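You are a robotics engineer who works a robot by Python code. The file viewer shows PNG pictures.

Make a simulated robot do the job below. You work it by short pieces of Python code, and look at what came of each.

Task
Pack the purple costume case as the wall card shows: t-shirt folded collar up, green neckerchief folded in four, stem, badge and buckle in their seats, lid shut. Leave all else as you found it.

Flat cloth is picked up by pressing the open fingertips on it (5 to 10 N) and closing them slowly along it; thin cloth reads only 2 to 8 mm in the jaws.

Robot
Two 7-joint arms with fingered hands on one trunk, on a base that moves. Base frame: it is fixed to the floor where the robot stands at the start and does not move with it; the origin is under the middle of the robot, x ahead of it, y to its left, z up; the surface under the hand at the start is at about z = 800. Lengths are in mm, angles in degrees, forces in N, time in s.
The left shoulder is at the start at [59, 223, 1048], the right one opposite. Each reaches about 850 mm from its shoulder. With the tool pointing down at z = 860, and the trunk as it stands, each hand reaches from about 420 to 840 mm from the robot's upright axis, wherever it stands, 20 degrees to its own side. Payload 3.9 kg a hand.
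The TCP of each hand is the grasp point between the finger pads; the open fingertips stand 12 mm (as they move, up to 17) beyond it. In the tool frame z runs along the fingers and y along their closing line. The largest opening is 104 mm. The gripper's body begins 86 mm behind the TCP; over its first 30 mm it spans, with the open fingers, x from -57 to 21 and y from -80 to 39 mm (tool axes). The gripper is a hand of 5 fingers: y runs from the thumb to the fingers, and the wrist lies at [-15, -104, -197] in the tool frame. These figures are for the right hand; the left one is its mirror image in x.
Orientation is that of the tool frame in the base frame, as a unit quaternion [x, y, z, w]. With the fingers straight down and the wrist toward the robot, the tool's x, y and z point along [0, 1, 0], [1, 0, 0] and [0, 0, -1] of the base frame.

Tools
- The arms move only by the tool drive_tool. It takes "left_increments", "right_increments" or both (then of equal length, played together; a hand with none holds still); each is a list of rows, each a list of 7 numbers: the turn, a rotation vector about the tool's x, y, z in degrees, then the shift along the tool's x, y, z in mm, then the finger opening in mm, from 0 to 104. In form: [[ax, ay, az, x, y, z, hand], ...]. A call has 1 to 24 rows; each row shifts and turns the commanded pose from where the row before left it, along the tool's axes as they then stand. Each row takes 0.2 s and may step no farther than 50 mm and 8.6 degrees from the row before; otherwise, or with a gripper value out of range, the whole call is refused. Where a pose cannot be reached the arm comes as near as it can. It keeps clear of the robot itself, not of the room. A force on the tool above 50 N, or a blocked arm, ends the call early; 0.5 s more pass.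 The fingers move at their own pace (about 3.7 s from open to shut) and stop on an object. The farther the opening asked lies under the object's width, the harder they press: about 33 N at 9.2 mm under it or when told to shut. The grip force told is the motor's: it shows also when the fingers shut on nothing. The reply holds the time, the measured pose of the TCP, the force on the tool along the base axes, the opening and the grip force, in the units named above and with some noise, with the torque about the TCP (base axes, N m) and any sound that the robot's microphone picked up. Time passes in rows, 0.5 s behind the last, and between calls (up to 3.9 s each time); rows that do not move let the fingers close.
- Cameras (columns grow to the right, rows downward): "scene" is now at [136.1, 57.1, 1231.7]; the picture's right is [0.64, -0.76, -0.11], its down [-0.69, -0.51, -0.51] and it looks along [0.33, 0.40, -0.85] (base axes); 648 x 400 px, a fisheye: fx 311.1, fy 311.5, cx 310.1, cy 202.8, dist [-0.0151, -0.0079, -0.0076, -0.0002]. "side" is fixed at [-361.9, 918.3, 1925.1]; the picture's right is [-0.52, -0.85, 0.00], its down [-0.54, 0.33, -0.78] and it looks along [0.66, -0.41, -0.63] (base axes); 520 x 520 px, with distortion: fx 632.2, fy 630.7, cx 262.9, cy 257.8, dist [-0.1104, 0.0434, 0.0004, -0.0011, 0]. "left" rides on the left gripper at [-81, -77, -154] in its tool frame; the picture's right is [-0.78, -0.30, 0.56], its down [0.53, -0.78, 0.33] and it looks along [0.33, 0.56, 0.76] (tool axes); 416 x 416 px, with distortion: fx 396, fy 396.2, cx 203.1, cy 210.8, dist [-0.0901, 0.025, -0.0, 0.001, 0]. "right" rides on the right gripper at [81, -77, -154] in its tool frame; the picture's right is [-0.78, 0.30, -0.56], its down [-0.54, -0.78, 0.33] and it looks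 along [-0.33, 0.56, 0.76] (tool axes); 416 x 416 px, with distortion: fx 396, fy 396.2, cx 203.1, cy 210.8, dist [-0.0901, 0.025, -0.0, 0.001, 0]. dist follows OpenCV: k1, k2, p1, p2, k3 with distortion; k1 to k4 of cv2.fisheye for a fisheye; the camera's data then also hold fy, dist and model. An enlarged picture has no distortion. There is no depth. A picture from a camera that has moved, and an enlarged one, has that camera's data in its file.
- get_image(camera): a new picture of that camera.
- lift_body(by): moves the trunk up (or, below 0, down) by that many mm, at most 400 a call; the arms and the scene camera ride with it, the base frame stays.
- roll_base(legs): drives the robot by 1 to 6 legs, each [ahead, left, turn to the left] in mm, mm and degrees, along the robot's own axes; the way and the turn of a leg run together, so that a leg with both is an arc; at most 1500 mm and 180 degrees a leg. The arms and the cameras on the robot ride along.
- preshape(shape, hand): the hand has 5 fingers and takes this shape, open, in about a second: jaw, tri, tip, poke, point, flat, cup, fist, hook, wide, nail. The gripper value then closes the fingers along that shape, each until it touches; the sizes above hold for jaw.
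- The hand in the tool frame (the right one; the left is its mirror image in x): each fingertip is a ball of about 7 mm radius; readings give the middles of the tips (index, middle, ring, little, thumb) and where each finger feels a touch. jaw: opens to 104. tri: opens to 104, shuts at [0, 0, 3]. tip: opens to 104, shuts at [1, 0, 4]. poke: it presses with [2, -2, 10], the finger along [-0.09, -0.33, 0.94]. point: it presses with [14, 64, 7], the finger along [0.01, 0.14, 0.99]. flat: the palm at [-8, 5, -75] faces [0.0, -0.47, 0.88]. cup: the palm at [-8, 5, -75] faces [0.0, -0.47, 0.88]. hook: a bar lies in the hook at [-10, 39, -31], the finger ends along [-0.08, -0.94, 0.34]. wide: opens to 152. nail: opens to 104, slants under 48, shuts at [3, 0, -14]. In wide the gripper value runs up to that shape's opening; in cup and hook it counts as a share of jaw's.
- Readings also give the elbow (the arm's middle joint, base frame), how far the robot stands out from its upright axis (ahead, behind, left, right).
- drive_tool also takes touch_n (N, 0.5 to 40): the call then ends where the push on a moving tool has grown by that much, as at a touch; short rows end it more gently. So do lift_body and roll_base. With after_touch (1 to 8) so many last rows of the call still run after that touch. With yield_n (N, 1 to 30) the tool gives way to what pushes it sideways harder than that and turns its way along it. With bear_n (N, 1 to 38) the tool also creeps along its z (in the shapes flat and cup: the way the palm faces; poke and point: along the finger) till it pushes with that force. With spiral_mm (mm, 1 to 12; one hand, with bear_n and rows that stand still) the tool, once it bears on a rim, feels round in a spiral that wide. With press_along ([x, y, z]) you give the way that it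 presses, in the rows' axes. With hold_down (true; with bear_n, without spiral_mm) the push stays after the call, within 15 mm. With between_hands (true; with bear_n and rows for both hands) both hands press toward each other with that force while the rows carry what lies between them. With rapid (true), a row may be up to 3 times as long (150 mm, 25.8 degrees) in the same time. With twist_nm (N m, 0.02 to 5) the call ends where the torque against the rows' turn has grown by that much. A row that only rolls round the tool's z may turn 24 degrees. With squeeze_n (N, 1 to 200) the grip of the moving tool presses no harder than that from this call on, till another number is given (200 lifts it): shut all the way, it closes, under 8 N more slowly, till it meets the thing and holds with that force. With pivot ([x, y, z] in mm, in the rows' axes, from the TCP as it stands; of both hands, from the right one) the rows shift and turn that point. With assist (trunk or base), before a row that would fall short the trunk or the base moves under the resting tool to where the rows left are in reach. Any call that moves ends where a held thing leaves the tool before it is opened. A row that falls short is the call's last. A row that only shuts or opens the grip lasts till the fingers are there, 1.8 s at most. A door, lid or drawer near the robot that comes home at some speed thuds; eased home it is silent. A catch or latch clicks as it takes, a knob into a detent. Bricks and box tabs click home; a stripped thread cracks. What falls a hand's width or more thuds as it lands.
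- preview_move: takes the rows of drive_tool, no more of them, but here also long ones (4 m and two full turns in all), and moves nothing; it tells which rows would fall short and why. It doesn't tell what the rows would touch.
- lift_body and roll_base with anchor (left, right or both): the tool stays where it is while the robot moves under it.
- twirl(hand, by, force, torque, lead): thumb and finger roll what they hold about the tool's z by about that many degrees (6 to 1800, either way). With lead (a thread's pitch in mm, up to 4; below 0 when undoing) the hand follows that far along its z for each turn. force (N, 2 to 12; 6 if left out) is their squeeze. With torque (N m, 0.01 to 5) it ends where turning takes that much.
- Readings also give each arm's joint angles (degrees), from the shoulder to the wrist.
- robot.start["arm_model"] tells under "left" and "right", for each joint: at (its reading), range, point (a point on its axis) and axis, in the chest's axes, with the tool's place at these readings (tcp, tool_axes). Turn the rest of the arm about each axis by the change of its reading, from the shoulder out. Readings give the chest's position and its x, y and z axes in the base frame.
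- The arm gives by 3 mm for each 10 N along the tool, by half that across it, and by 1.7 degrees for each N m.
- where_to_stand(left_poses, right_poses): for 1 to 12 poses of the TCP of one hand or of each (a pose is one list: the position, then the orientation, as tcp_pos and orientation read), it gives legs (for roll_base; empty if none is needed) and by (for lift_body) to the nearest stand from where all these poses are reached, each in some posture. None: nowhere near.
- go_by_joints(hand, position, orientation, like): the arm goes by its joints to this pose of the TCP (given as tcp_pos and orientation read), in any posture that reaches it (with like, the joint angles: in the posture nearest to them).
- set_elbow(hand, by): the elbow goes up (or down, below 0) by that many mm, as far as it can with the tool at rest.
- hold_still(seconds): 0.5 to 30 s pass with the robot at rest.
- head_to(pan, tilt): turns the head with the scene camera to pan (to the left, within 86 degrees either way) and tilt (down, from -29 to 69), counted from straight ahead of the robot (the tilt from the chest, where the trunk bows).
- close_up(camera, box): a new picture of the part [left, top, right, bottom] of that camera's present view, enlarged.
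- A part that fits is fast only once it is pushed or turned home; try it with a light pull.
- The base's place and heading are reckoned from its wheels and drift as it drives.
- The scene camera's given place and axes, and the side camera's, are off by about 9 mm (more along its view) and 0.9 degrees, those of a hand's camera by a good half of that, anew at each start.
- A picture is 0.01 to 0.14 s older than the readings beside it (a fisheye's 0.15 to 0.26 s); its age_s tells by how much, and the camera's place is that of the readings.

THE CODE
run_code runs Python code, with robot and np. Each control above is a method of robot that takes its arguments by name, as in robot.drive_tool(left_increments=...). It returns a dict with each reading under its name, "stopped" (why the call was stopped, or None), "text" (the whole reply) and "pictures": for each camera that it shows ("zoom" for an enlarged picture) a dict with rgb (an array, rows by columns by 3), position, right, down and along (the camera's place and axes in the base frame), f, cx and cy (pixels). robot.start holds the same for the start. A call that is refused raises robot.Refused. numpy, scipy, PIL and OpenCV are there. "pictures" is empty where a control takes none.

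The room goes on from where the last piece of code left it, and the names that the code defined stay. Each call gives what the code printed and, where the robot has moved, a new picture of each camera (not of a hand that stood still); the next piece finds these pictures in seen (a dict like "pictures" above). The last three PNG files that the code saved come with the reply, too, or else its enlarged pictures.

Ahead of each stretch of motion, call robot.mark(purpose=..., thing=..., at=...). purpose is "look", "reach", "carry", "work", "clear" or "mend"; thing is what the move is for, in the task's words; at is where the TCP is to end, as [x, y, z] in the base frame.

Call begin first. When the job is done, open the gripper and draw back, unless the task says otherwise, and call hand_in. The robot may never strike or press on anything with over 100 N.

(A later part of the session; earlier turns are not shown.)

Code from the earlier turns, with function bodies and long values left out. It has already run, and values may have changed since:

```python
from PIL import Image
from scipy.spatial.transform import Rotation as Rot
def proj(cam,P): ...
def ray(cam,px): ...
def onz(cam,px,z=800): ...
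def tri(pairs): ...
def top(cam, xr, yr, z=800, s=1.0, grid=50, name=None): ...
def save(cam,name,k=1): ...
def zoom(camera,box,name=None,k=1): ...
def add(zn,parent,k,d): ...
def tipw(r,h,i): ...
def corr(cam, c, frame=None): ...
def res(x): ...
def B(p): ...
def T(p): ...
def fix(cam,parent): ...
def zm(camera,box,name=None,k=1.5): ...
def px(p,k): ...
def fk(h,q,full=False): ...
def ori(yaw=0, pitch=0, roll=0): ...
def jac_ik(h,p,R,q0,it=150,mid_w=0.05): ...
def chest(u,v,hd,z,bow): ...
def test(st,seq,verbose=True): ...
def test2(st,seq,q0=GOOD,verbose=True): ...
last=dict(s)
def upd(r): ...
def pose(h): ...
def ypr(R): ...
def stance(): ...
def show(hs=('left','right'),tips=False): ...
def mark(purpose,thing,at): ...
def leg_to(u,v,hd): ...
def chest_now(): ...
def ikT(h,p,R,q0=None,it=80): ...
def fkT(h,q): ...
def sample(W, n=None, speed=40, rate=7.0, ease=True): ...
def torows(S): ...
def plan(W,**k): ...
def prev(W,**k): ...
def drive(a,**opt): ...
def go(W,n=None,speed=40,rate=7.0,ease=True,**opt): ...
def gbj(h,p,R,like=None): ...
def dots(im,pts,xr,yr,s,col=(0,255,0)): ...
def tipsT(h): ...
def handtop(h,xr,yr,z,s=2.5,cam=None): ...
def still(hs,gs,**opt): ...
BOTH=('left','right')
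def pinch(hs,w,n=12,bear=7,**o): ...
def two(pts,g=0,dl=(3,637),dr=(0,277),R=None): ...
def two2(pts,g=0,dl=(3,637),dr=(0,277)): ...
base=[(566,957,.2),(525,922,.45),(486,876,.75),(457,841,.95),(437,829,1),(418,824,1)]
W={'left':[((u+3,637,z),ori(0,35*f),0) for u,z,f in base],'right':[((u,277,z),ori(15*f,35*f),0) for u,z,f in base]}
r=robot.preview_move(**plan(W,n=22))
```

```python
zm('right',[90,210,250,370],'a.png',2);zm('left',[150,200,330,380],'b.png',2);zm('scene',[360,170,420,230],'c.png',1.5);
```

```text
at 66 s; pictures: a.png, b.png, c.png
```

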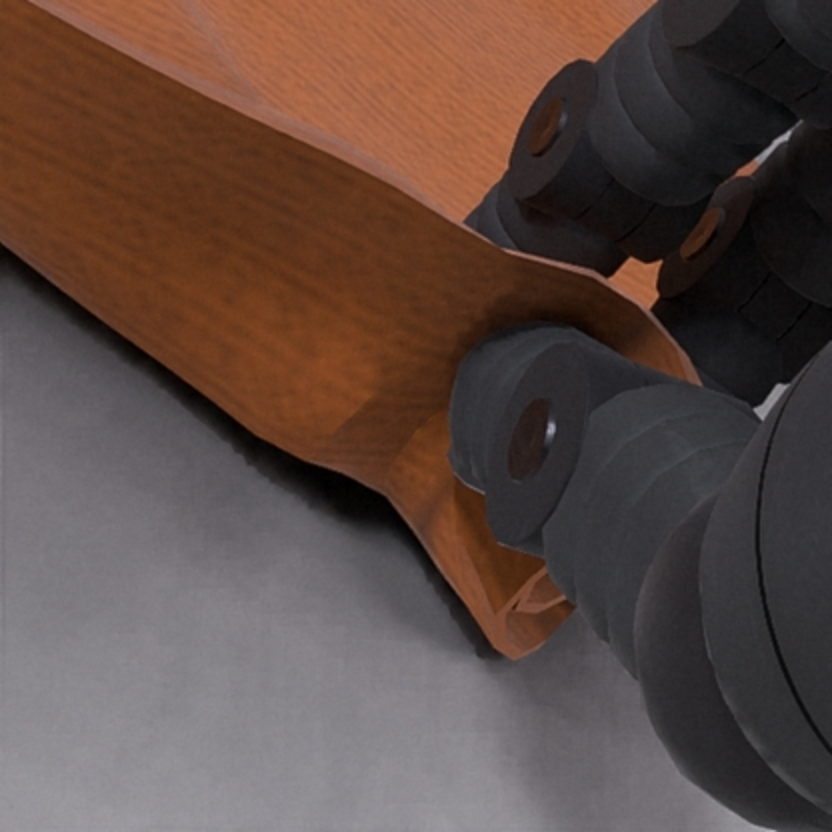

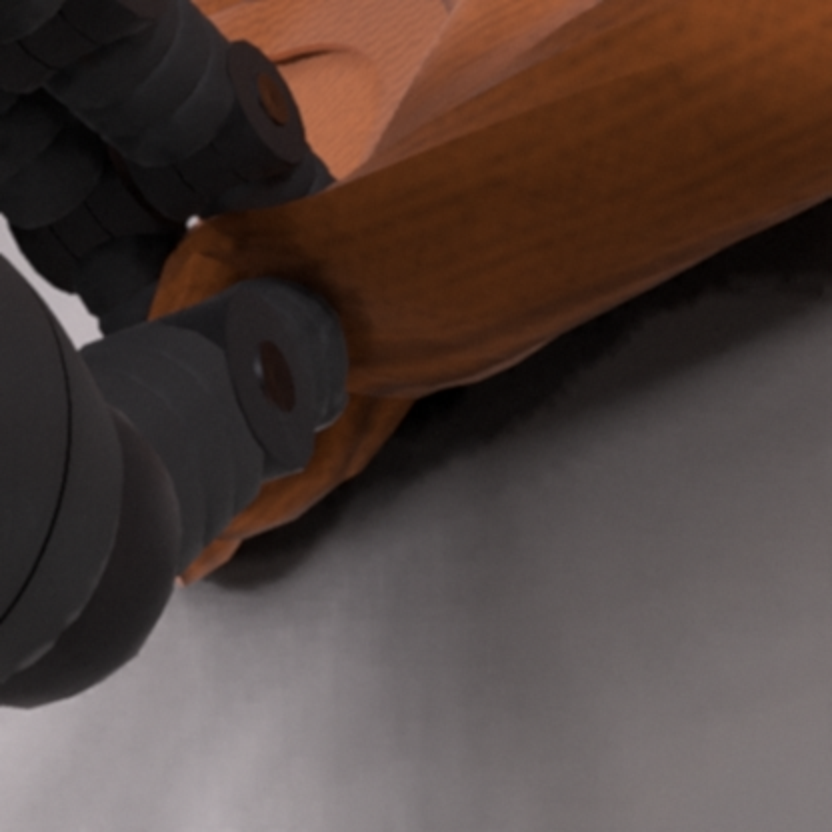

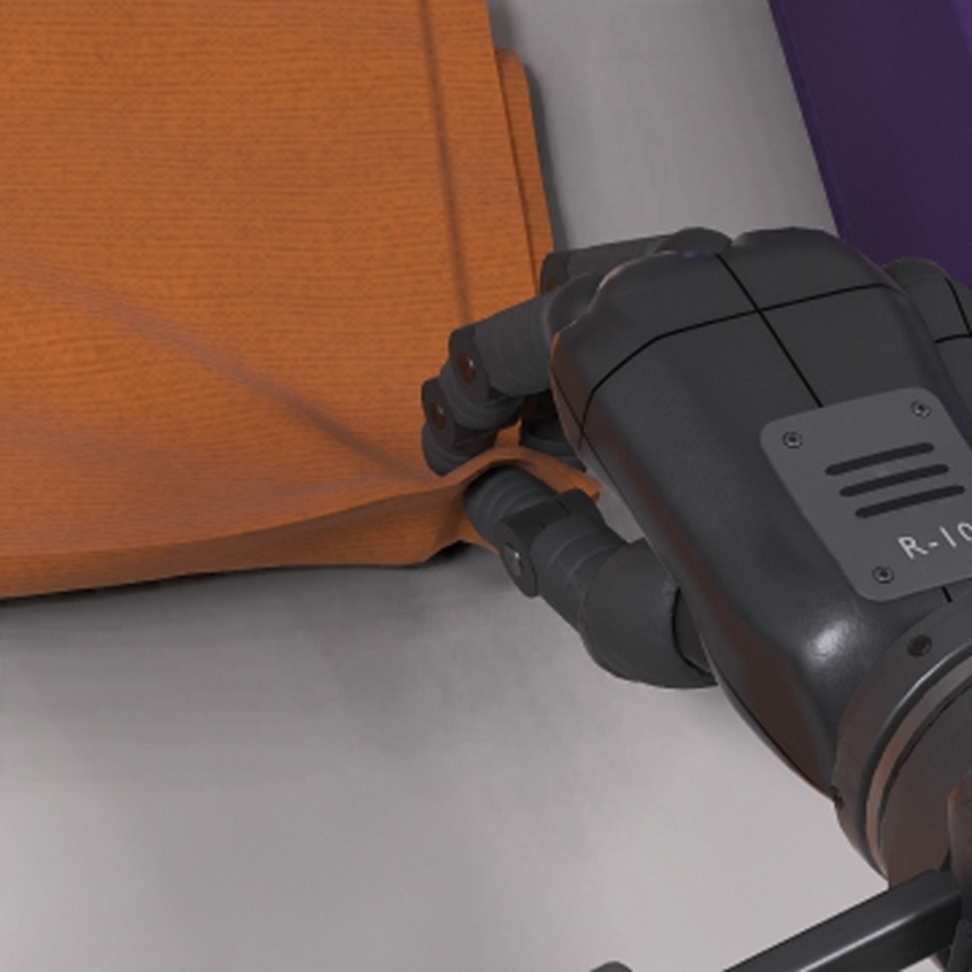

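```python
RL,RR=ori(0,35),ori(15,35)
W={'left':[((407,637,824),RL,0)],'right':[((404,277,824),RR,0)]}
print(robot.preview_move(**plan(W,n=3))['text'][:150])
mark('work','t-shirt',(404,277,824))
go(W,n=3)
mark('clear','t-shirt',(375,272,915))
go({'left':[((404,637,831),RL,44)],'right':[((401,277,831),RR,44)]},n=8)
W={'left':[((392,637,862),ori(0,32),56),((378,637,915),ori(0,25),64)],'right':[((389,275,862),ori(15,32),56),((375,272,915),ori(12,25),64)]}
print(robot.preview_move(**plan(W,speed=20))['text'][:150])
go(W,speed=20);show(tips=True)
zm('side',[90,300,380,520],'a.png',2);zs2=zm('scene',[190,110,440,320],'b.png');top(zs2,(300,700),(180,780),z=815,s=1.5,name='c.png');
```

```text
every row is in reach
left fingertips at the last pose, as now bent (base frame): [[303.0, 693.0, 827.0], [296.0, 709.0, 826.0], [289.0, 725.0, 825.0]
every row is in reach
left fingertips at the last pose, as now bent (base frame): [[290.0, 691.0, 923.0], [287.0, 708.0, 923.0], [283.0, 724.0, 926.0]
t 71.2 stopped: None stance [-133.1  464.     0.1]
  left [377.8 636.7 914.3] ypr [-0.4 24.9  0.2] w 62.7 gf 0.0 F [0.  0.1 0. ] q [ 15.  23. -25. 118.  -5. -65.  35.] elb [-29. 809. 927.]
    [[-6.2, 38.4, 4.1], [10.8, 38.6, 3.7], [28.8, 38.7, 0.7], [43.5, 41.2, -12.4], [0.0, -39.8, 2.9]]
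  right [375.1 271.3 914.4] ypr [12.5 24.7  0. ] w 64.3 gf 0.0 F [-0.1  0.   0.2] q [   9.   20.  -10.  117. -164.   59. -172.] elb [-52. 134. 914.]
    [[6.0, 39.0, 4.0], [-11.5, 39.1, 4.0], [-27.2, 38.9, 0.6], [-42.0, 41.5, -12.5], [-0.6, -39.5, 3.6]]
at 71 s; pictures: scene, right, left, side, a.png, b.png, c.png
```

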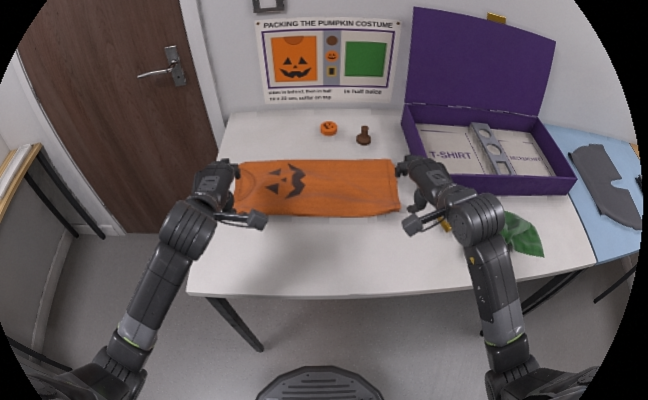

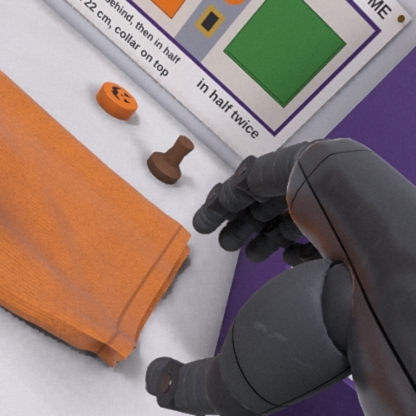

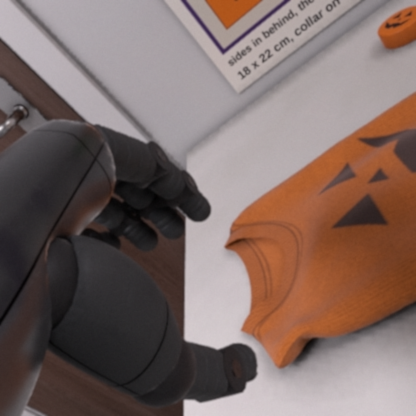

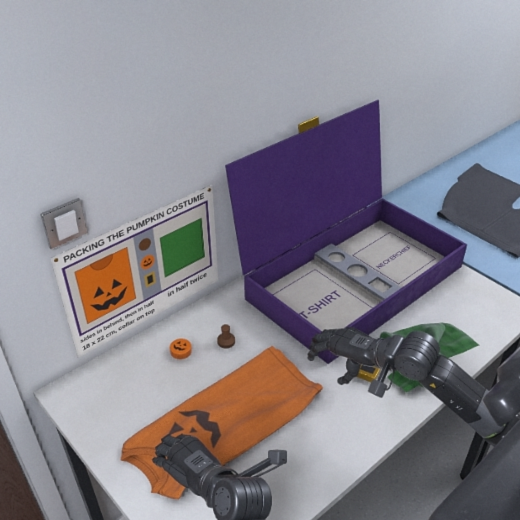

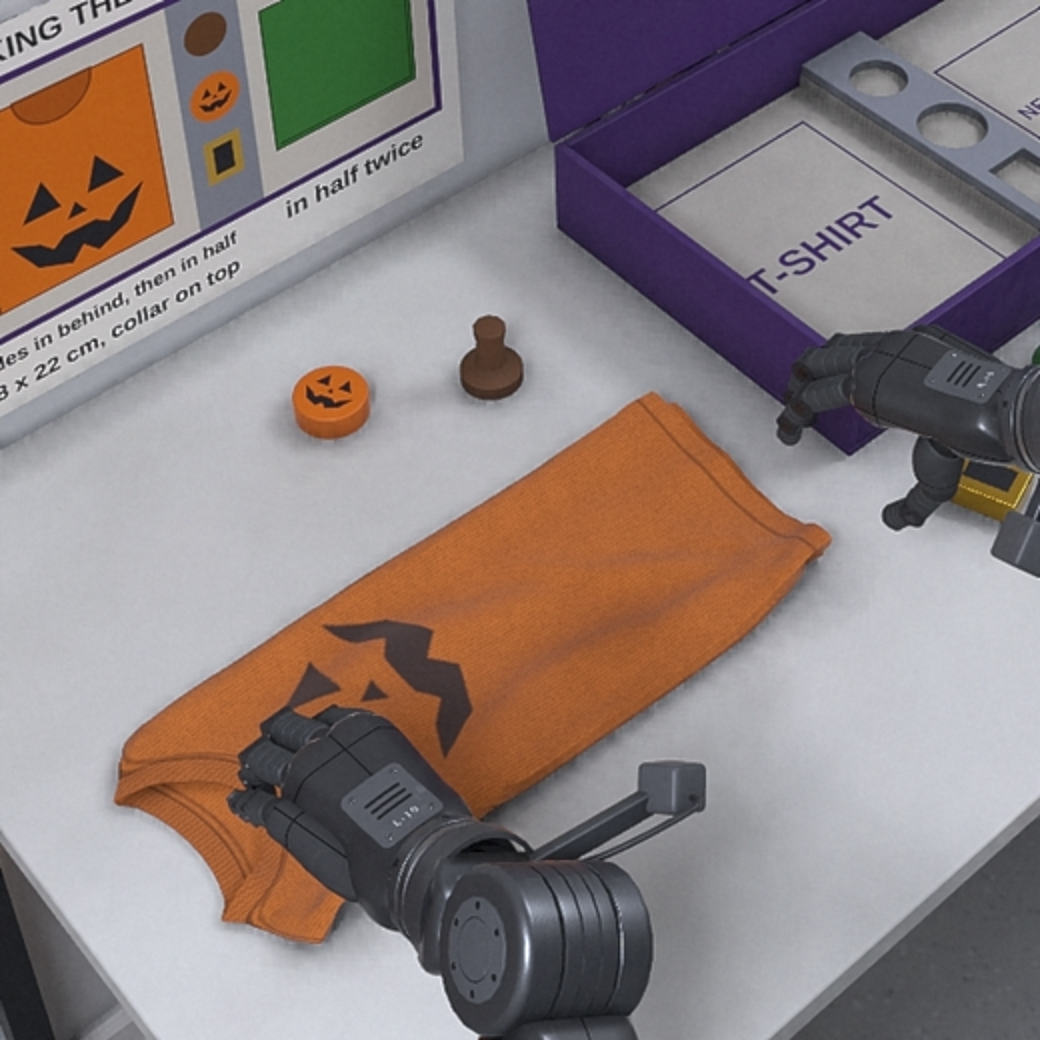

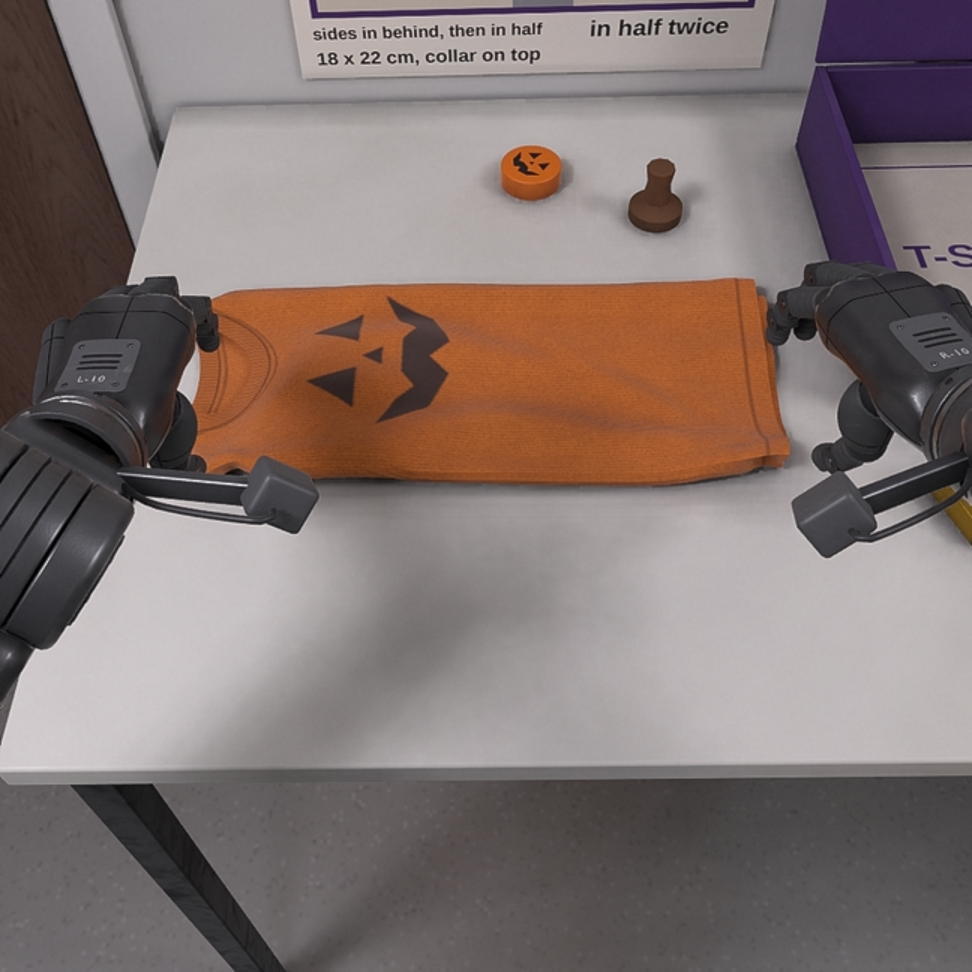

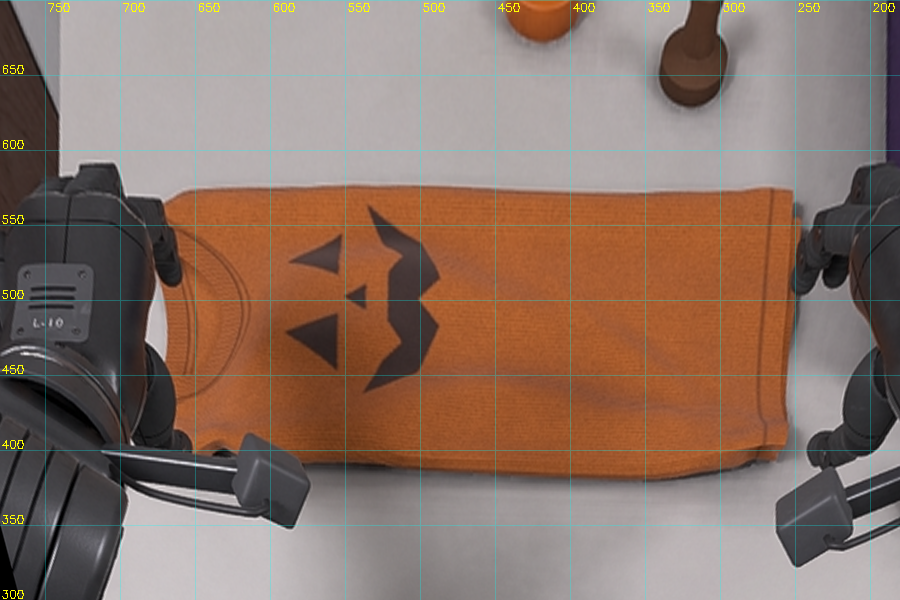

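```python
def chest(u,v,hd,z=1217,bow=0.9):
    Rz=Rot.from_euler('z',hd,degrees=True)
    return np.array([u,v,0])+Rz.apply([-24,0,z]),(Rz*Rot.from_euler('y',bow,degrees=True)).as_matrix()
SEP=136
def pair(c,hd,pitch=0,phiL=24,phiR=20,rl=5,sep=None,g=0):
    sep=SEP if sep is None else sep
    c=np.array(c,float);l=Rot.from_euler('z',hd,degrees=True).apply([0,sep/2,0])
    Rc=Rot.from_euler('z',hd,degrees=True)*Rot.from_euler('y',-pitch,degrees=True)
    return {'left':(c+l,Rc*ori(-phiL,0,-rl),g),'right':(c-l,Rc*ori(phiR,0,rl),g)}
P=pair((484,468,815),90)
for h,sx in(('left',-1),('right',1)):
    p,R,_=P[h];print(h,p,'cam',p+R.apply([81*sx,-77,-154]),'wrist',p+R.apply([-15*sx,-143,-235]),'ring',p+R.apply([-28*sx,39,0]))
def seqof(L): return {h:[(tuple(np.round(x[h][0])),x[h][1]) for x in L] for h in BOTH}
for st in [(0,60,55),(0,140,50),(0,150,60),(-20,200,50),(0,100,70)]:
    L=[pair((484,468,815),90),pair((484,468,1040),90,10),pair((484,430,1125),st[2]+15,20)]
    print(st,test2(st,seqof(L),verbose=False)[0]);test2(st,seqof(L))
```

```text
left [416. 468. 815.] cam [446.1 370.3 975.5] wrist [ 325.5  351.8 1047.8] ring [406.4 515.  812.6]
right [552. 468. 815.] cam [515.1 372.6 975.5] wrist [ 634.2  345.7 1047.8] ring [564.9 514.2 812.6]
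(0, 60, 55) -5.079654357847576
left (np.float64(416.0), np.float64(468.0), np.float64(815.0)) [ 52. -12. -61.  51.   6. -70.  71.] err 0 0 margin 11 elbow [  43.  358. 1027.]
left (np.float64(416.0), np.float64(468.0), np.float64(1040.0)) [ 82.  -6. -77.  70.  31. -92.  80.] err 0 0 margin 17 elbow [  55.  430. 1170.]
left (np.float64(420.0), np.float64(453.0), np.float64(1125.0)) [ 95.   1. -84.  82.  40. -81.  72.] err 0 0 margin 24 elbow [  26.  459. 1245.]
right (np.float64(552.0), np.float64(468.0), np.float64(815.0)) [ 66.  11. -29.  13.  68. -66. -71.] err 16 1 margin 11 elbow [ 405.  175. 1122.]
right (np.float64(552.0), np.float64(468.0), np.float64(1040.0)) [ 70.  26. -33.  50.  77. -79. -46.] err 0 0 margin 36 elbow [ 466.  102. 1126.]
right (np.float64(548.0), np.float64(407.0), np.float64(1125.0)) [ 62.  44. -31.  89.  71. -70. -10.] err 0 0 margin 45 elbow [ 500.   -2. 1113.]
(0, 140, 50) 13.06796770040763
left (np.float64(416.0), np.float64(468.0), np.float64(815.0)) [ 45. -10. -61.  65.  -1. -82.  77.] err 0 0 margin 13 elbow [ 44. 421. 993.]
left (np.float64(416.0), np.float64(468.0), np.float64(1040.0)) [  85.   -5.  -83.   80.   37. -101.   93.] err 0 0 margin 14 elbow [  86.  508. 1185.]
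left (np.float64(422.0), np.float64(459.0), np.float64(1125.0)) [102.   3. -91.  93.  46. -84.  83.] err 0 0 margin 26 elbow [  51.  537. 1280.]
right (np.float64(552.0), np.float64(468.0), np.float64(815.0)) [ 56.  19. -33.  37.  72. -71. -63.] err 0 0 margin 35 elbow [ 427.  149. 1050.]
right (np.float64(552.0), np.float64(468.0), np.float64(1040.0)) [ 66.  33. -37.  65.  85. -79. -42.] err 0 0 margin 36 elbow [ 479.  100. 1112.]
right (np.float64(546.0), np.float64(401.0), np.float64(1125.0)) [ 59.  53. -33. 101.  75. -67.  -3.] err 0 0 margin 43 elbow [ 496.  -16. 1120.]
(0, 150, 60) 4.1316486265315255
left (np.float64(416.0), np.float64(468.0), np.float64(815.0)) [ 52. -19. -75.  55.   9. -76.  82.] err 0 0 margin 4 elbow [  44.  419. 1031.]
left (np.float64(416.0), np.float64(468.0), np.float64(1040.0)) [ 92. -17. -91.  72.  45. -92.  94.] err 0 0 margin 6 elbow [  70.  482. 1221.]
left (np.float64(418.0), np.float64(448.0), np.float64(1125.0)) [107. -14. -94.  82.  51. -85.  89.] err 0 0 margin 9 elbow [  53.  484. 1304.]
right (np.float64(552.0), np.float64(468.0), np.float64(815.0)) [ 42.  37. -29.  59.  78. -69. -53.] err 0 0 margin 46 elbow [ 460.  122. 1026.]
right (np.float64(552.0), np.float64(468.0), np.float64(1040.0)) [ 56.  51. -30.  79.  90. -77. -36.] err 0 0 margin 38 elbow [ 509.   89. 1105.]
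right (np.float64(550.0), np.float64(412.0), np.float64(1125.0)) [ 46.  68. -20. 102.  90. -64. -15.] err 0 0 margin 42 elbow [ 516.  -10. 1137.]
(-20, 200, 50) 7.405361582521716
left (np.float64(416.0), np.float64(468.0), np.float64(815.0)) [ 48. -16. -70.  61.   3. -84.  86.] err 0 0 margin 7 elbow [  51.  463. 1012.]
left (np.float64(416.0), np.float64(468.0), np.float64(1040.0)) [ 94. -14. -94.  75.  50. -97. 104.] err 0 0 margin 9 elbow [  97.  528. 1234.]
left (np.float64(422.0), np.float64(459.0), np.float64(1125.0)) [108.  -7. -95.  88.  51. -84.  89.] err 0 0 margin 16 elbow [  65.  553. 1308.]
right (np.float64(552.0), np.float64(468.0), np.float64(815.0)) [ 50.  29. -34.  49.  78. -72. -62.] err 0 0 margin 43 elbow [ 425.  149. 1037.]
right (np.float64(552.0), np.float64(468.0), np.float64(1040.0)) [ 63.  43. -37.  71.  92. -80. -44.] err 0 0 margin 35 elbow [ 472.  104. 1113.]
right (np.float64(546.0), np.float64(401.0), np.float64(1125.0)) [ 53.  64. -29. 103.  85. -63.  -8.] err 0 0 margin 41 elbow [ 469.  -19. 1137.]
(0, 100, 70) -94.53389204873538
left (np.float64(416.0), np.float64(468.0), np.float64(815.0)) [ 59. -23. -82.  36.  20. -62.  75.] err 88 6 margin 0 elbow [  20.  374. 1062.]
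left (np.float64(416.0), np.float64(468.0), np.float64(1040.0)) [ 91. -23. -89.  58.  44. -82.  83.] err 29 2 margin 0 elbow [  36.  415. 1216.]
left (np.float64(416.0), np.float64(436.0), np.float64(1125.0)) [105. -23. -92.  67.  49. -85.  85.] err 32 3 margin 0 elbow [  33.  407. 1289.]
right (np.float64(552.0), np.float64(468.0), np.float64(815.0)) [ 38.  43. -24.  60.  79. -67. -50.] err 0 0 margin 48 elbow [ 477.  113. 1031.]
right (np.float64(552.0), np.float64(468.0), np.float64(1040.0)) [ 49.  58. -23.  80.  90. -75. -34.] err 0 0 margin 40 elbow [ 524.   82. 1108.]
right (np.float64(552.0), np.float64(424.0), np.float64(1125.0)) [ 38.  71. -11.  95.  97. -67. -26.] err 0 0 margin 48 elbow [ 535.   10. 1139.]
at 71 s; pictures: none, as the robot has not moved
```

```python
zw=zm('scene',[0,0,648,400],'a.png');top(zw,(-350,350),(-100,900),z=790,s=1.0,name='b.png')
for st in [(-20,180,47),(-20,180,42),(-25,170,50)]:
    L=[pair((484,468,815),90),pair((484,468,1040),90,10),pair((484,430,1125),st[2]+15,20)]
    print(st,test2(st,seqof(L),verbose=False)[0])
for st in [(-20,62,0),(-40,62,0),(-20,120,0)]:
    L=[pair((560,62,1125),0,20),pair((700,62,1060),0,10),pair((610,62,940),0,0),pair((512,62,845),0,0)]
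    print(st);test2(st,seqof(L))
```

```text
(-20, 180, 47) 10.93989514047758
(-20, 180, 42) 4.592270779299129
(-25, 170, 50) 8.380516643446258
(-20, 62, 0)
left (np.float64(560.0), np.float64(130.0), np.float64(1125.0)) [ 64.  22. -39. 101.  37. -82.  23.] err 0 0 margin 33 elbow [ 277.  393. 1090.]
left (np.float64(700.0), np.float64(130.0), np.float64(1060.0)) [ 77.   8. -45.  46.  49. -62.   1.] err 0 0 margin 31 elbow [ 315.  313. 1155.]
left (np.float64(610.0), np.float64(130.0), np.float64(940.0)) [ 62.  17. -51.  68.  49. -66.  14.] err 0 0 margin 40 elbow [ 279.  365. 1076.]
left (np.float64(512.0), np.float64(130.0), np.float64(845.0)) [ 46.  27. -56.  89.  39. -62.  28.] err 0 0 margin 50 elbow [ 215.  415. 1014.]
right (np.float64(560.0), np.float64(-6.0), np.float64(1125.0)) [ 58.  13. -30. 101.  26. -89.  19.] err 0 0 margin 26 elbow [ 275. -226. 1057.]
right (np.float64(700.0), np.float64(-6.0), np.float64(1060.0)) [ 75.   5. -37.  48.  38. -65.   5.] err 0 0 margin 28 elbow [ 314. -180. 1141.]
right (np.float64(610.0), np.float64(-6.0), np.float64(940.0)) [ 59.  14. -45.  69.  40. -70.  17.] err 0 0 margin 37 elbow [ 275. -229. 1058.]
right (np.float64(512.0), np.float64(-6.0), np.float64(845.0)) [ 42.  23. -50.  90.  32. -66.  29.] err 0 0 margin 46 elbow [ 207. -278.  994.]
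(-40, 62, 0)
left (np.float64(560.0), np.float64(130.0), np.float64(1125.0)) [ 64.  20. -38.  96.  36. -81.  20.] err 0 0 margin 34 elbow [ 261.  381. 1091.]
left (np.float64(700.0), np.float64(130.0), np.float64(1060.0)) [ 81.   3. -43.  33.  50. -58.  -6.] err 0 0 margin 26 elbow [ 300.  287. 1178.]
left (np.float64(610.0), np.float64(130.0), np.float64(940.0)) [ 64.  14. -50.  60.  49. -65.  10.] err 0 0 margin 37 elbow [ 267.  348. 1084.]
left (np.float64(512.0), np.float64(130.0), np.float64(845.0)) [ 47.  24. -54.  84.  40. -61.  24.] err 0 0 margin 47 elbow [ 204.  402. 1015.]
right (np.float64(560.0), np.float64(-6.0), np.float64(1125.0)) [ 59.  11. -29.  96.  26. -86.  16.] err 0 0 margin 29 elbow [ 259. -218. 1061.]
right (np.float64(700.0), np.float64(-6.0), np.float64(1060.0)) [ 79.   1. -36.  35.  39. -60.  -1.] err 0 0 margin 24 elbow [ 299. -159. 1165.]
right (np.float64(610.0), np.float64(-6.0), np.float64(940.0)) [ 61.  11. -44.  62.  41. -68.  13.] err 0 0 margin 34 elbow [ 263. -214. 1068.]
right (np.float64(512.0), np.float64(-6.0), np.float64(845.0)) [ 44.  21. -49.  85.  33. -65.  26.] err 0 0 margin 44 elbow [ 196. -266.  997.]
(-20, 120, 0)
left (np.float64(560.0), np.float64(130.0), np.float64(1125.0)) [ 66.  15. -44.  97.  32. -83.  28.] err 0 0 margin 32 elbow [ 292.  409. 1097.]
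left (np.float64(700.0), np.float64(130.0), np.float64(1060.0)) [ 80.   1. -50.  39.  48. -59.   5.] err 0 0 margin 24 elbow [ 319.  332. 1171.]
left (np.float64(610.0), np.float64(130.0), np.float64(940.0)) [ 66.  11. -57.  64.  48. -64.  20.] err 0 0 margin 34 elbow [ 293.  388. 1089.]
left (np.float64(512.0), np.float64(130.0), np.float64(845.0)) [ 51.  20. -63.  86.  36. -62.  35.] err 0 0 margin 43 elbow [ 240.  438. 1022.]
right (np.float64(560.0), np.float64(-6.0), np.float64(1125.0)) [ 56.  20. -26. 103.  32. -88.  15.] err 0 0 margin 27 elbow [ 261. -209. 1054.]
right (np.float64(700.0), np.float64(-6.0), np.float64(1060.0)) [ 73.  10. -33.  51.  40. -67.  -1.] err 0 0 margin 33 elbow [ 308. -154. 1131.]
right (np.float64(610.0), np.float64(-6.0), np.float64(940.0)) [ 56.  19. -39.  71.  43. -72.  11.] err 0 0 margin 42 elbow [ 262. -201. 1051.]
right (np.float64(512.0), np.float64(-6.0), np.float64(845.0)) [ 38.  29. -43.  92.  37. -66.  22.] err 0 0 margin 49 elbow [ 185. -250.  991.]
at 71 s; pictures: a.png, b.png
```

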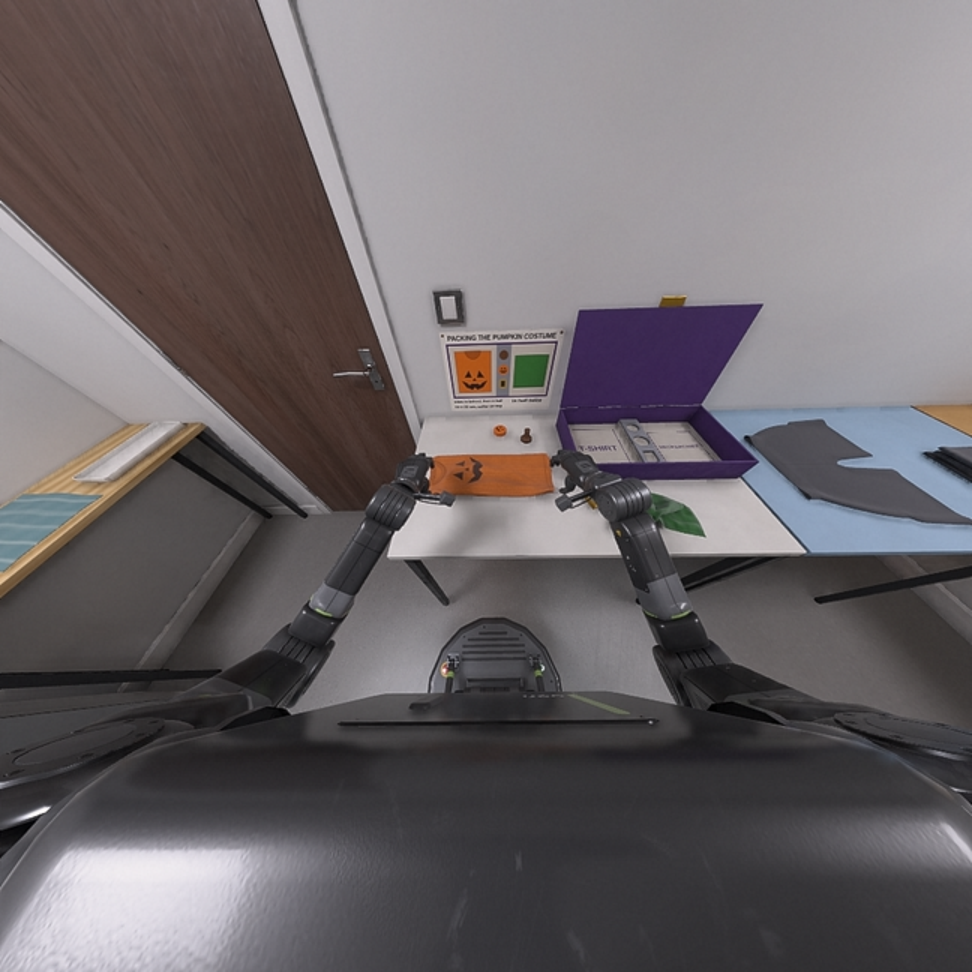

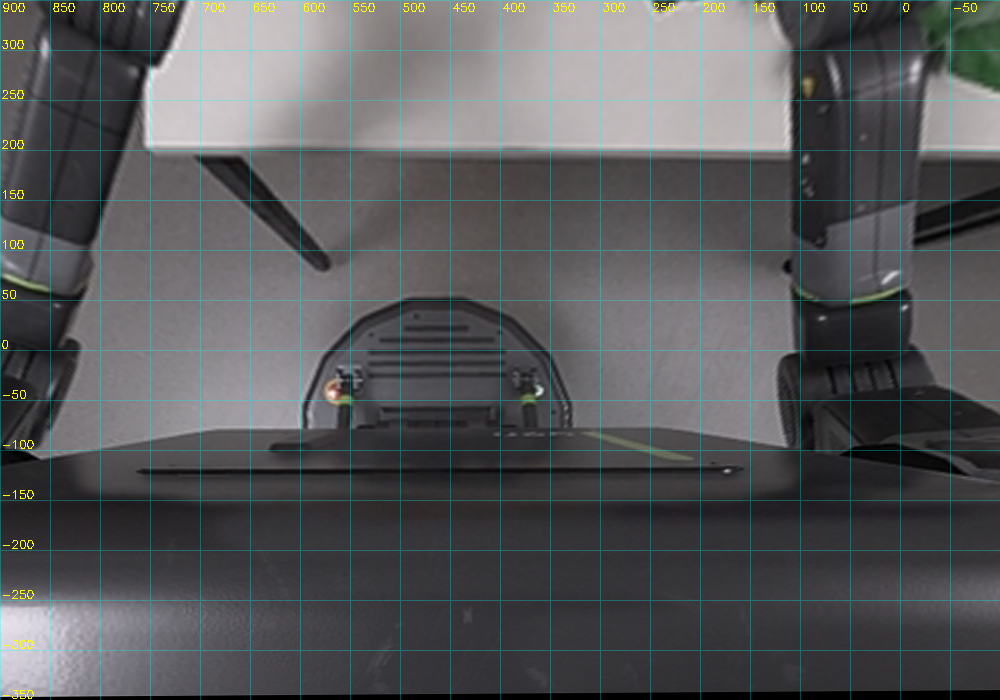

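```python
ST3=(-20,180,47)
def rel(p,R,st_from,st_to):
    # pose given for the robot standing at st_from -> the same robot-relative pose at st_to
    Rz=Rot.from_euler('z',st_to[2]-st_from[2],degrees=True)
    return Rz.apply(np.array(p)-[st_from[0],st_from[1],0])+[st_to[0],st_to[1],0],Rz*R
H=pair((484,468,950),90)
Hn={h:rel(H[h][0],H[h][1],ST3,stance()) for h in BOTH}
for h in BOTH:print(h,Hn[h][0],ypr(Hn[h][1]))
qR=ikT('right',*Hn['right'],[60,35,-35,65,85,-78,-50])[0];print(qR)
def jpath(h,q0,q1,show_=False):
    P=np.array([fkT(h,q0*(1-t)+q1*t)[0] for t in np.linspace(0,1,21)])
    a,b=P[0],P[-1];tt=np.clip((P-a)@(b-a)/max((b-a)@(b-a),1),0,1)
    if show_:print(P[::2].round(0))
    return np.linalg.norm(P-(a+tt[:,None]*(b-a)),axis=1).max(),P[:,2].min(),np.linalg.norm(np.diff(P,axis=0),axis=1).sum()
q0=np.array(last['right_joint angles'])
print('direct',jpath('right',q0,qR,True))
for p,R in [((430,250,1020),ori(15,55)),((470,250,1060),ori(15,60)),((500,250,1050),ori(15,55))]:
    q1=ikT('right',p,R,q0)[0];print(p,q1,jpath('right',q1,qR))
```

```text
left [375.1 342.4 950. ] [19.1 -0.  -5. ]
right [468.1 243.1 950. ] [63.1 -0.   5. ]
[ 66.9  30.8 -49.2  53.5  87.9 -77.9 -49.5]
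[[ 375.  269.  915.]
 [ 390.  363.  969.]
 [ 402.  404. 1048.]
 [ 432.  391. 1124.]
 [ 485.  337. 1166.]
 [ 547.  268. 1157.]
 [ 595.  207. 1102.]
 [ 609.  173. 1023.]
 [ 584.  174.  954.]
 [ 530.  203.  924.]
 [ 468.  243.  950.]]
direct (np.float64(236.2815688447329), np.float64(915.3992590031346), np.float64(875.0384006596095))
(430, 250, 1020) [  11.3   29.2  -10.8  112.8 -164.    23.6 -163.6] (np.float64(209.96111795557283), np.float64(918.1671249712872), np.float64(724.3928819318614))
(470, 250, 1060) [  19.7   28.5  -12.9  106.7 -164.    20.4 -163.2] (np.float64(200.2196888378267), np.float64(923.4536110483377), np.float64(724.6889312738477))
(500, 250, 1050) [  27.1   31.   -19.   100.3 -163.4   23.3 -159.4] (np.float64(195.73581160077214), np.float64(926.701947644603), np.float64(752.4170177964736))
at 71 s; pictures: none, as the robot has not moved
```

```python
for p,R in [((450,260,970),ori(45,15,3)),((440,260,970),ori(35,25,3)),((450,260,980),ori(55,20,3)),((430,270,970),ori(25,30,0)),((460,250,970),ori(63,15,5))]:
    q1=ikT('right',p,R,[40,35,-25,85,70,-60,-30])[0];print(p,ypr(R).round(),q1,np.round(jpath('right',q0,q1)))
```

```text
(450, 260, 970) [45. 15.  3.] [ 45.7  36.7 -28.7  83.6  73.6 -64.2 -25.7] [235. 915. 833.]
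(440, 260, 970) [35. 25.  3.] [ 32.8  37.6 -21.   95.7  64.2 -52.3 -15.5] [230. 915. 778.]
(450, 260, 980) [55. 20.  3.] [ 47.   35.8 -26.5  77.3  85.6 -67.  -42. ] [217. 915. 856.]
(430, 270, 970) [25. 30. -0.] [ 24.5  34.3 -18.6 106.8  39.8 -48.3   3. ] [234. 915. 731.]
(460, 250, 970) [63. 15.  5.] [ 56.7  33.3 -33.8  61.8  91.8 -75.4 -53.3] [212. 915. 886.]
at 71 s; pictures: none, as the robot has not moved
```

```python
H=pair((484,468,985),90)
pR,RR=rel(H['right'][0],H['right'][1],ST3,stance())
W={'right':[((455,255,1030),ori(15,52),64)]}
print(robot.preview_move(**plan(W))['text'][:150])
mark('reach','t-shirt',H['right'][0])
go(W);show(['right'])
qR=ikT('right',pR,RR,[60,35,-35,65,85,-78,-50])[0]
print(qR,jpath('right',np.array(last['right_joint angles']),qR))
try:
    gbj('right',pR,RR,qR);show(['right'])
except robot.Refused as e: print('refused',e)
```

```text
every row is in reach
right fingertips at the last pose, as now bent (base frame): [[425.0, 347.0, 1059.0], [433.0, 332.0, 1059.0], [436.0, 316.0, 106
t 73.0 stopped: None stance [-133.1  464.     0.1]
  right [ 455.   255.4 1031.1] ypr [14.9 52.3 -0.3] w 64.5 gf 0.0 F [-0.1  0.2  0.4] q [  18.   28.  -13.  110. -162.   29. -165.] elb [-13.  89. 946.]
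[ 70.7  32.  -51.3  55.1  90.1 -79.7 -46.8] (np.float64(212.27544098902524), np.float64(956.0681640353149), np.float64(756.2068878855645))
t 79.5 stopped: None stance [-133.1  464.     0.1]
  right [468.6 243.2 985.4] ypr [63.3 -0.   4.7] w 64.5 gf 0.0 F [-0.1 -0.2  0.1] q [ 71.  33. -52.  56.  91. -79. -47.] elb [ 155.   77. 1133.]
at 80 s; pictures: scene, right, side
```

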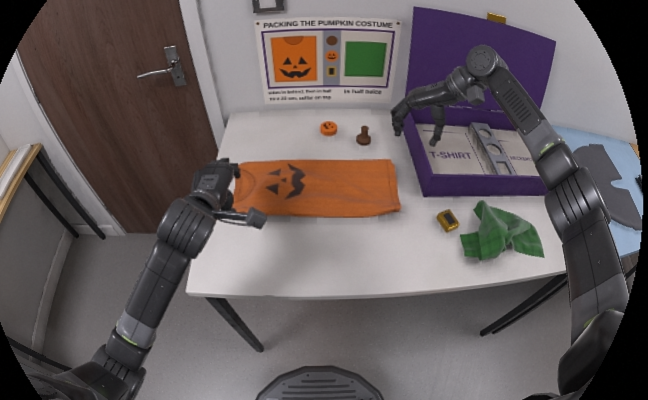

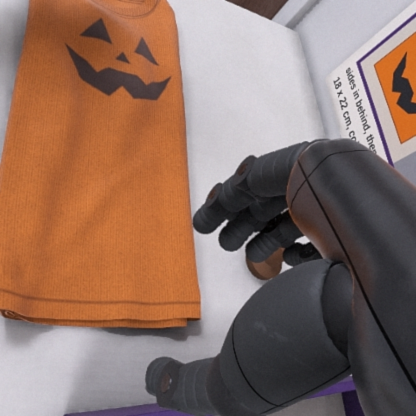

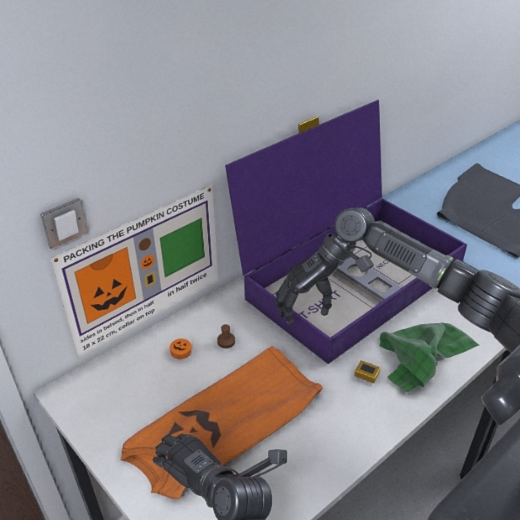

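```python
lg=leg_to(*ST3);print(lg)
upd(robot.roll_base(legs=[lg]));show()
zs2=zm('scene',[200,80,460,320],'b.png');top(zs2,(300,700),(180,780),z=815,s=1.5,name='c.png');
```

```text
[-10.092386444840978, -314.1733120956036, 46.9]
t 82.2 stopped: None stance [-13.5 180.8  47.1]
  left [206.2 670.5 914. ] ypr [46.3 24.9  0.1] w 62.8 gf 0.0 F [ 0.   0.1 -0.1] q [ 14.  24. -25. 118.  -5. -65.  35.] elb [-199.  492.  927.]
  right [554.2 466.7 985.7] ypr [110.   -0.    4.8] w 64.5 gf 0.0 F [-0.2 -0.3  0.1] q [ 71.  33. -53.  56.  91. -79. -47.] elb [ 461.  124. 1133.]
at 82 s; pictures: scene, right, left, side, b.png, c.png
```

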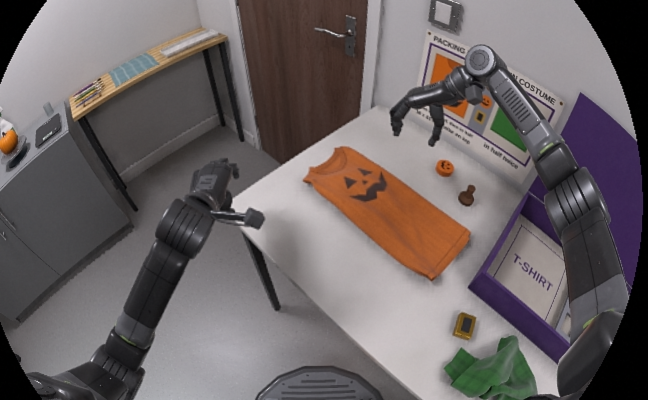

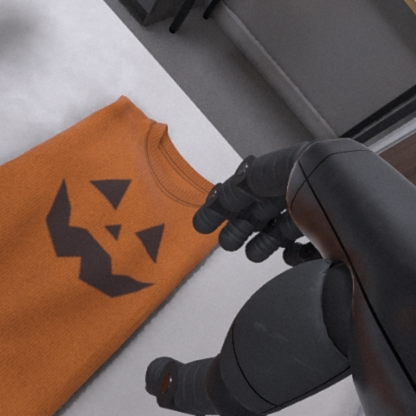

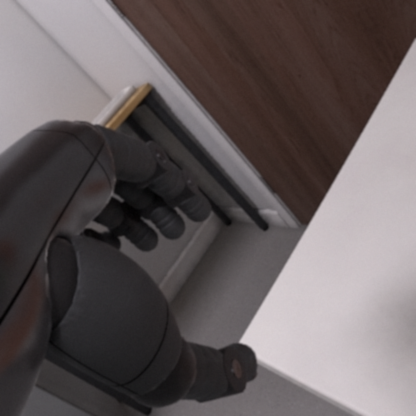

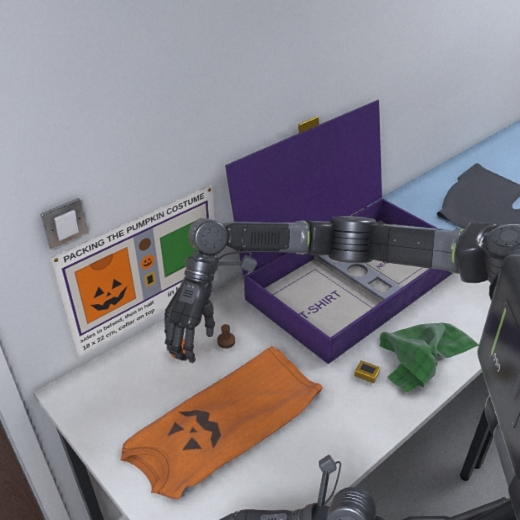

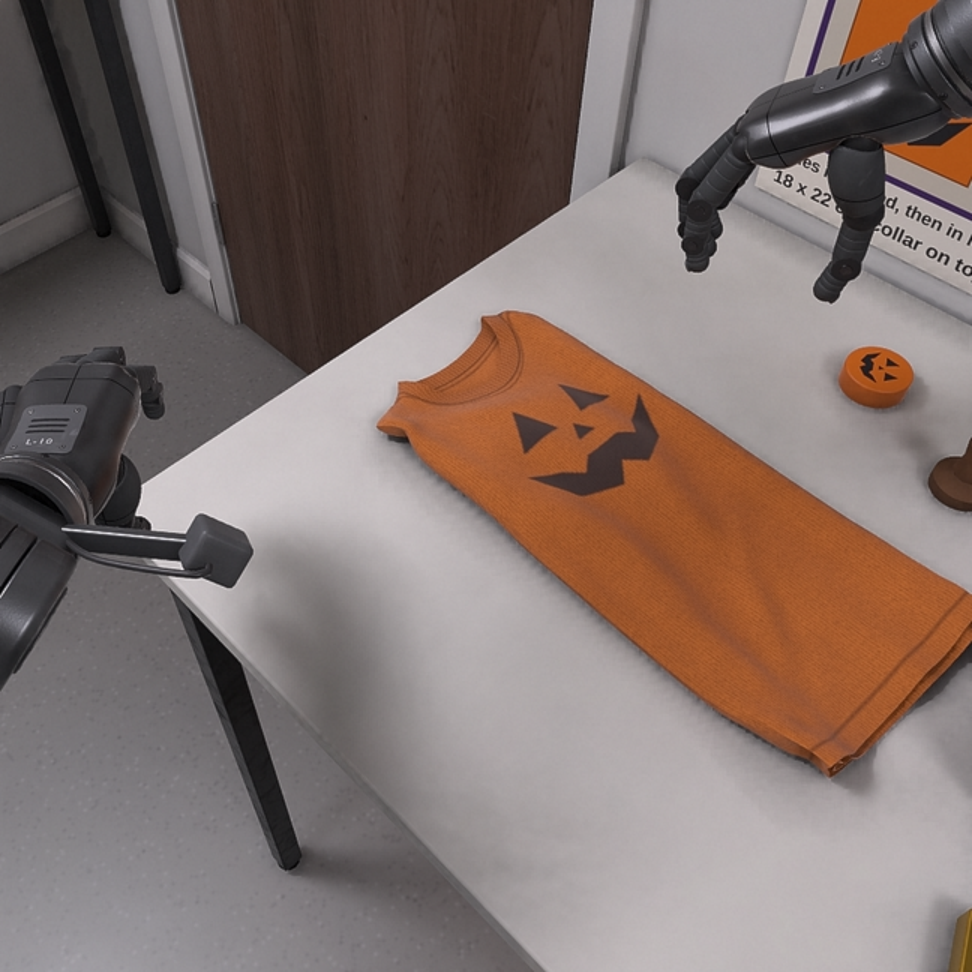

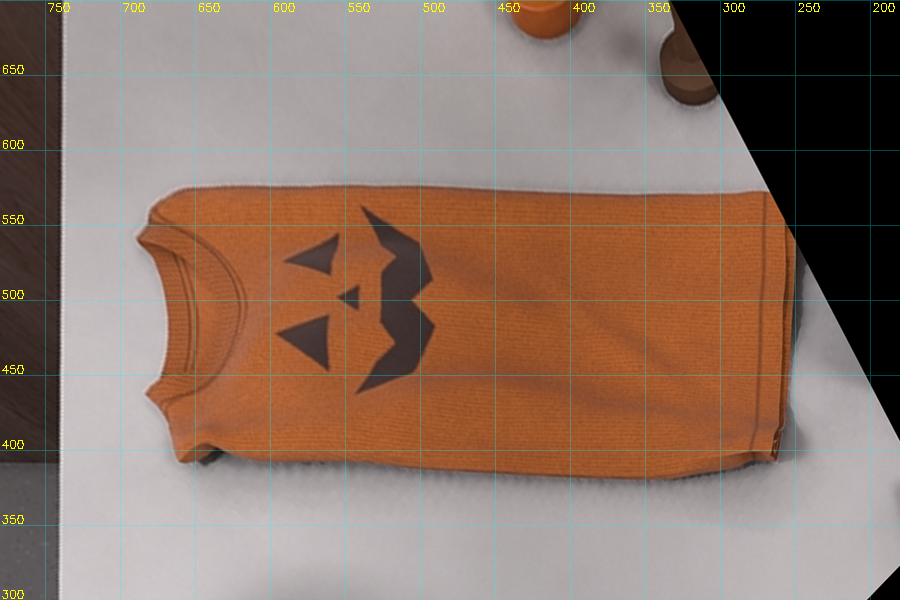

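```python
def wp(*Ps): return {h:[P[h] for P in Ps] for h in BOTH}
P1=pair((485,460,900),90,g=64);P2=pair((485,460,838),90,g=64)
P1['left']=(np.array([385,490,895.]),ori(62,5,-4),64)
W=wp(P1,P2)
r=prev(W,speed=30)
if 'every row is in reach' in r['text']:
    mark('reach','t-shirt',P2['right'][0])
    go(W,speed=30);show(tips=True)
    Image.fromarray(np.hstack([handtop('left',(350,610),(400,620),818),handtop('right',(350,610),(400,620),818)])).save('a.png')
```

```text
14 rows: every row is in reach
left fingertips at the last pose, as now bent (base frame): [[346.0, 561.0, 835.0], [330.0, 565.0, 833.0], [313.0, 569.0, 835.0], [298.0, 575.0, 846.0], [321.0, 486.0, 835.0]]
right fingertips at the last pose, as now bent (base frame): [[440.0, 579.0, 834.0], [455.0, 588.0, 833.0], [469.0, 596.0, 836.0], [482.0, 607.0, 846.0], [485.0, 514.0, 835.0]]
t 86.0 stopped: None stance [-13.6 180.8  47.1]
  left [417.2 459.5 837.8] ypr [65.7  0.3 -4.8] w 62.8 gf 0.1 F [ 0.2  0.3 -0.3] q [ 50. -10. -69.  68.   6. -89.  87.] elb [  56.  471. 1017.]
    [[-6.2, 38.4, 4.1], [10.8, 38.6, 3.7], [28.8, 38.7, 0.7], [43.5, 41.2, -12.4], [0.0, -39.8, 2.9]]
  right [554.4 459.2 837.8] ypr [110.   0.   5.] w 64.5 gf 0.1 F [ 0.1 -0.1  0.1] q [ 60.  28. -53.  44.  91. -68. -61.] elb [ 436.  132. 1075.]
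    [[6.0, 39.0, 4.0], [-11.5, 39.1, 4.0], [-27.2, 38.9, 0.6], [-42.0, 41.5, -12.5], [-0.6, -39.5, 3.6]]
at 86 s; pictures: scene, right, left, side, a.png
```

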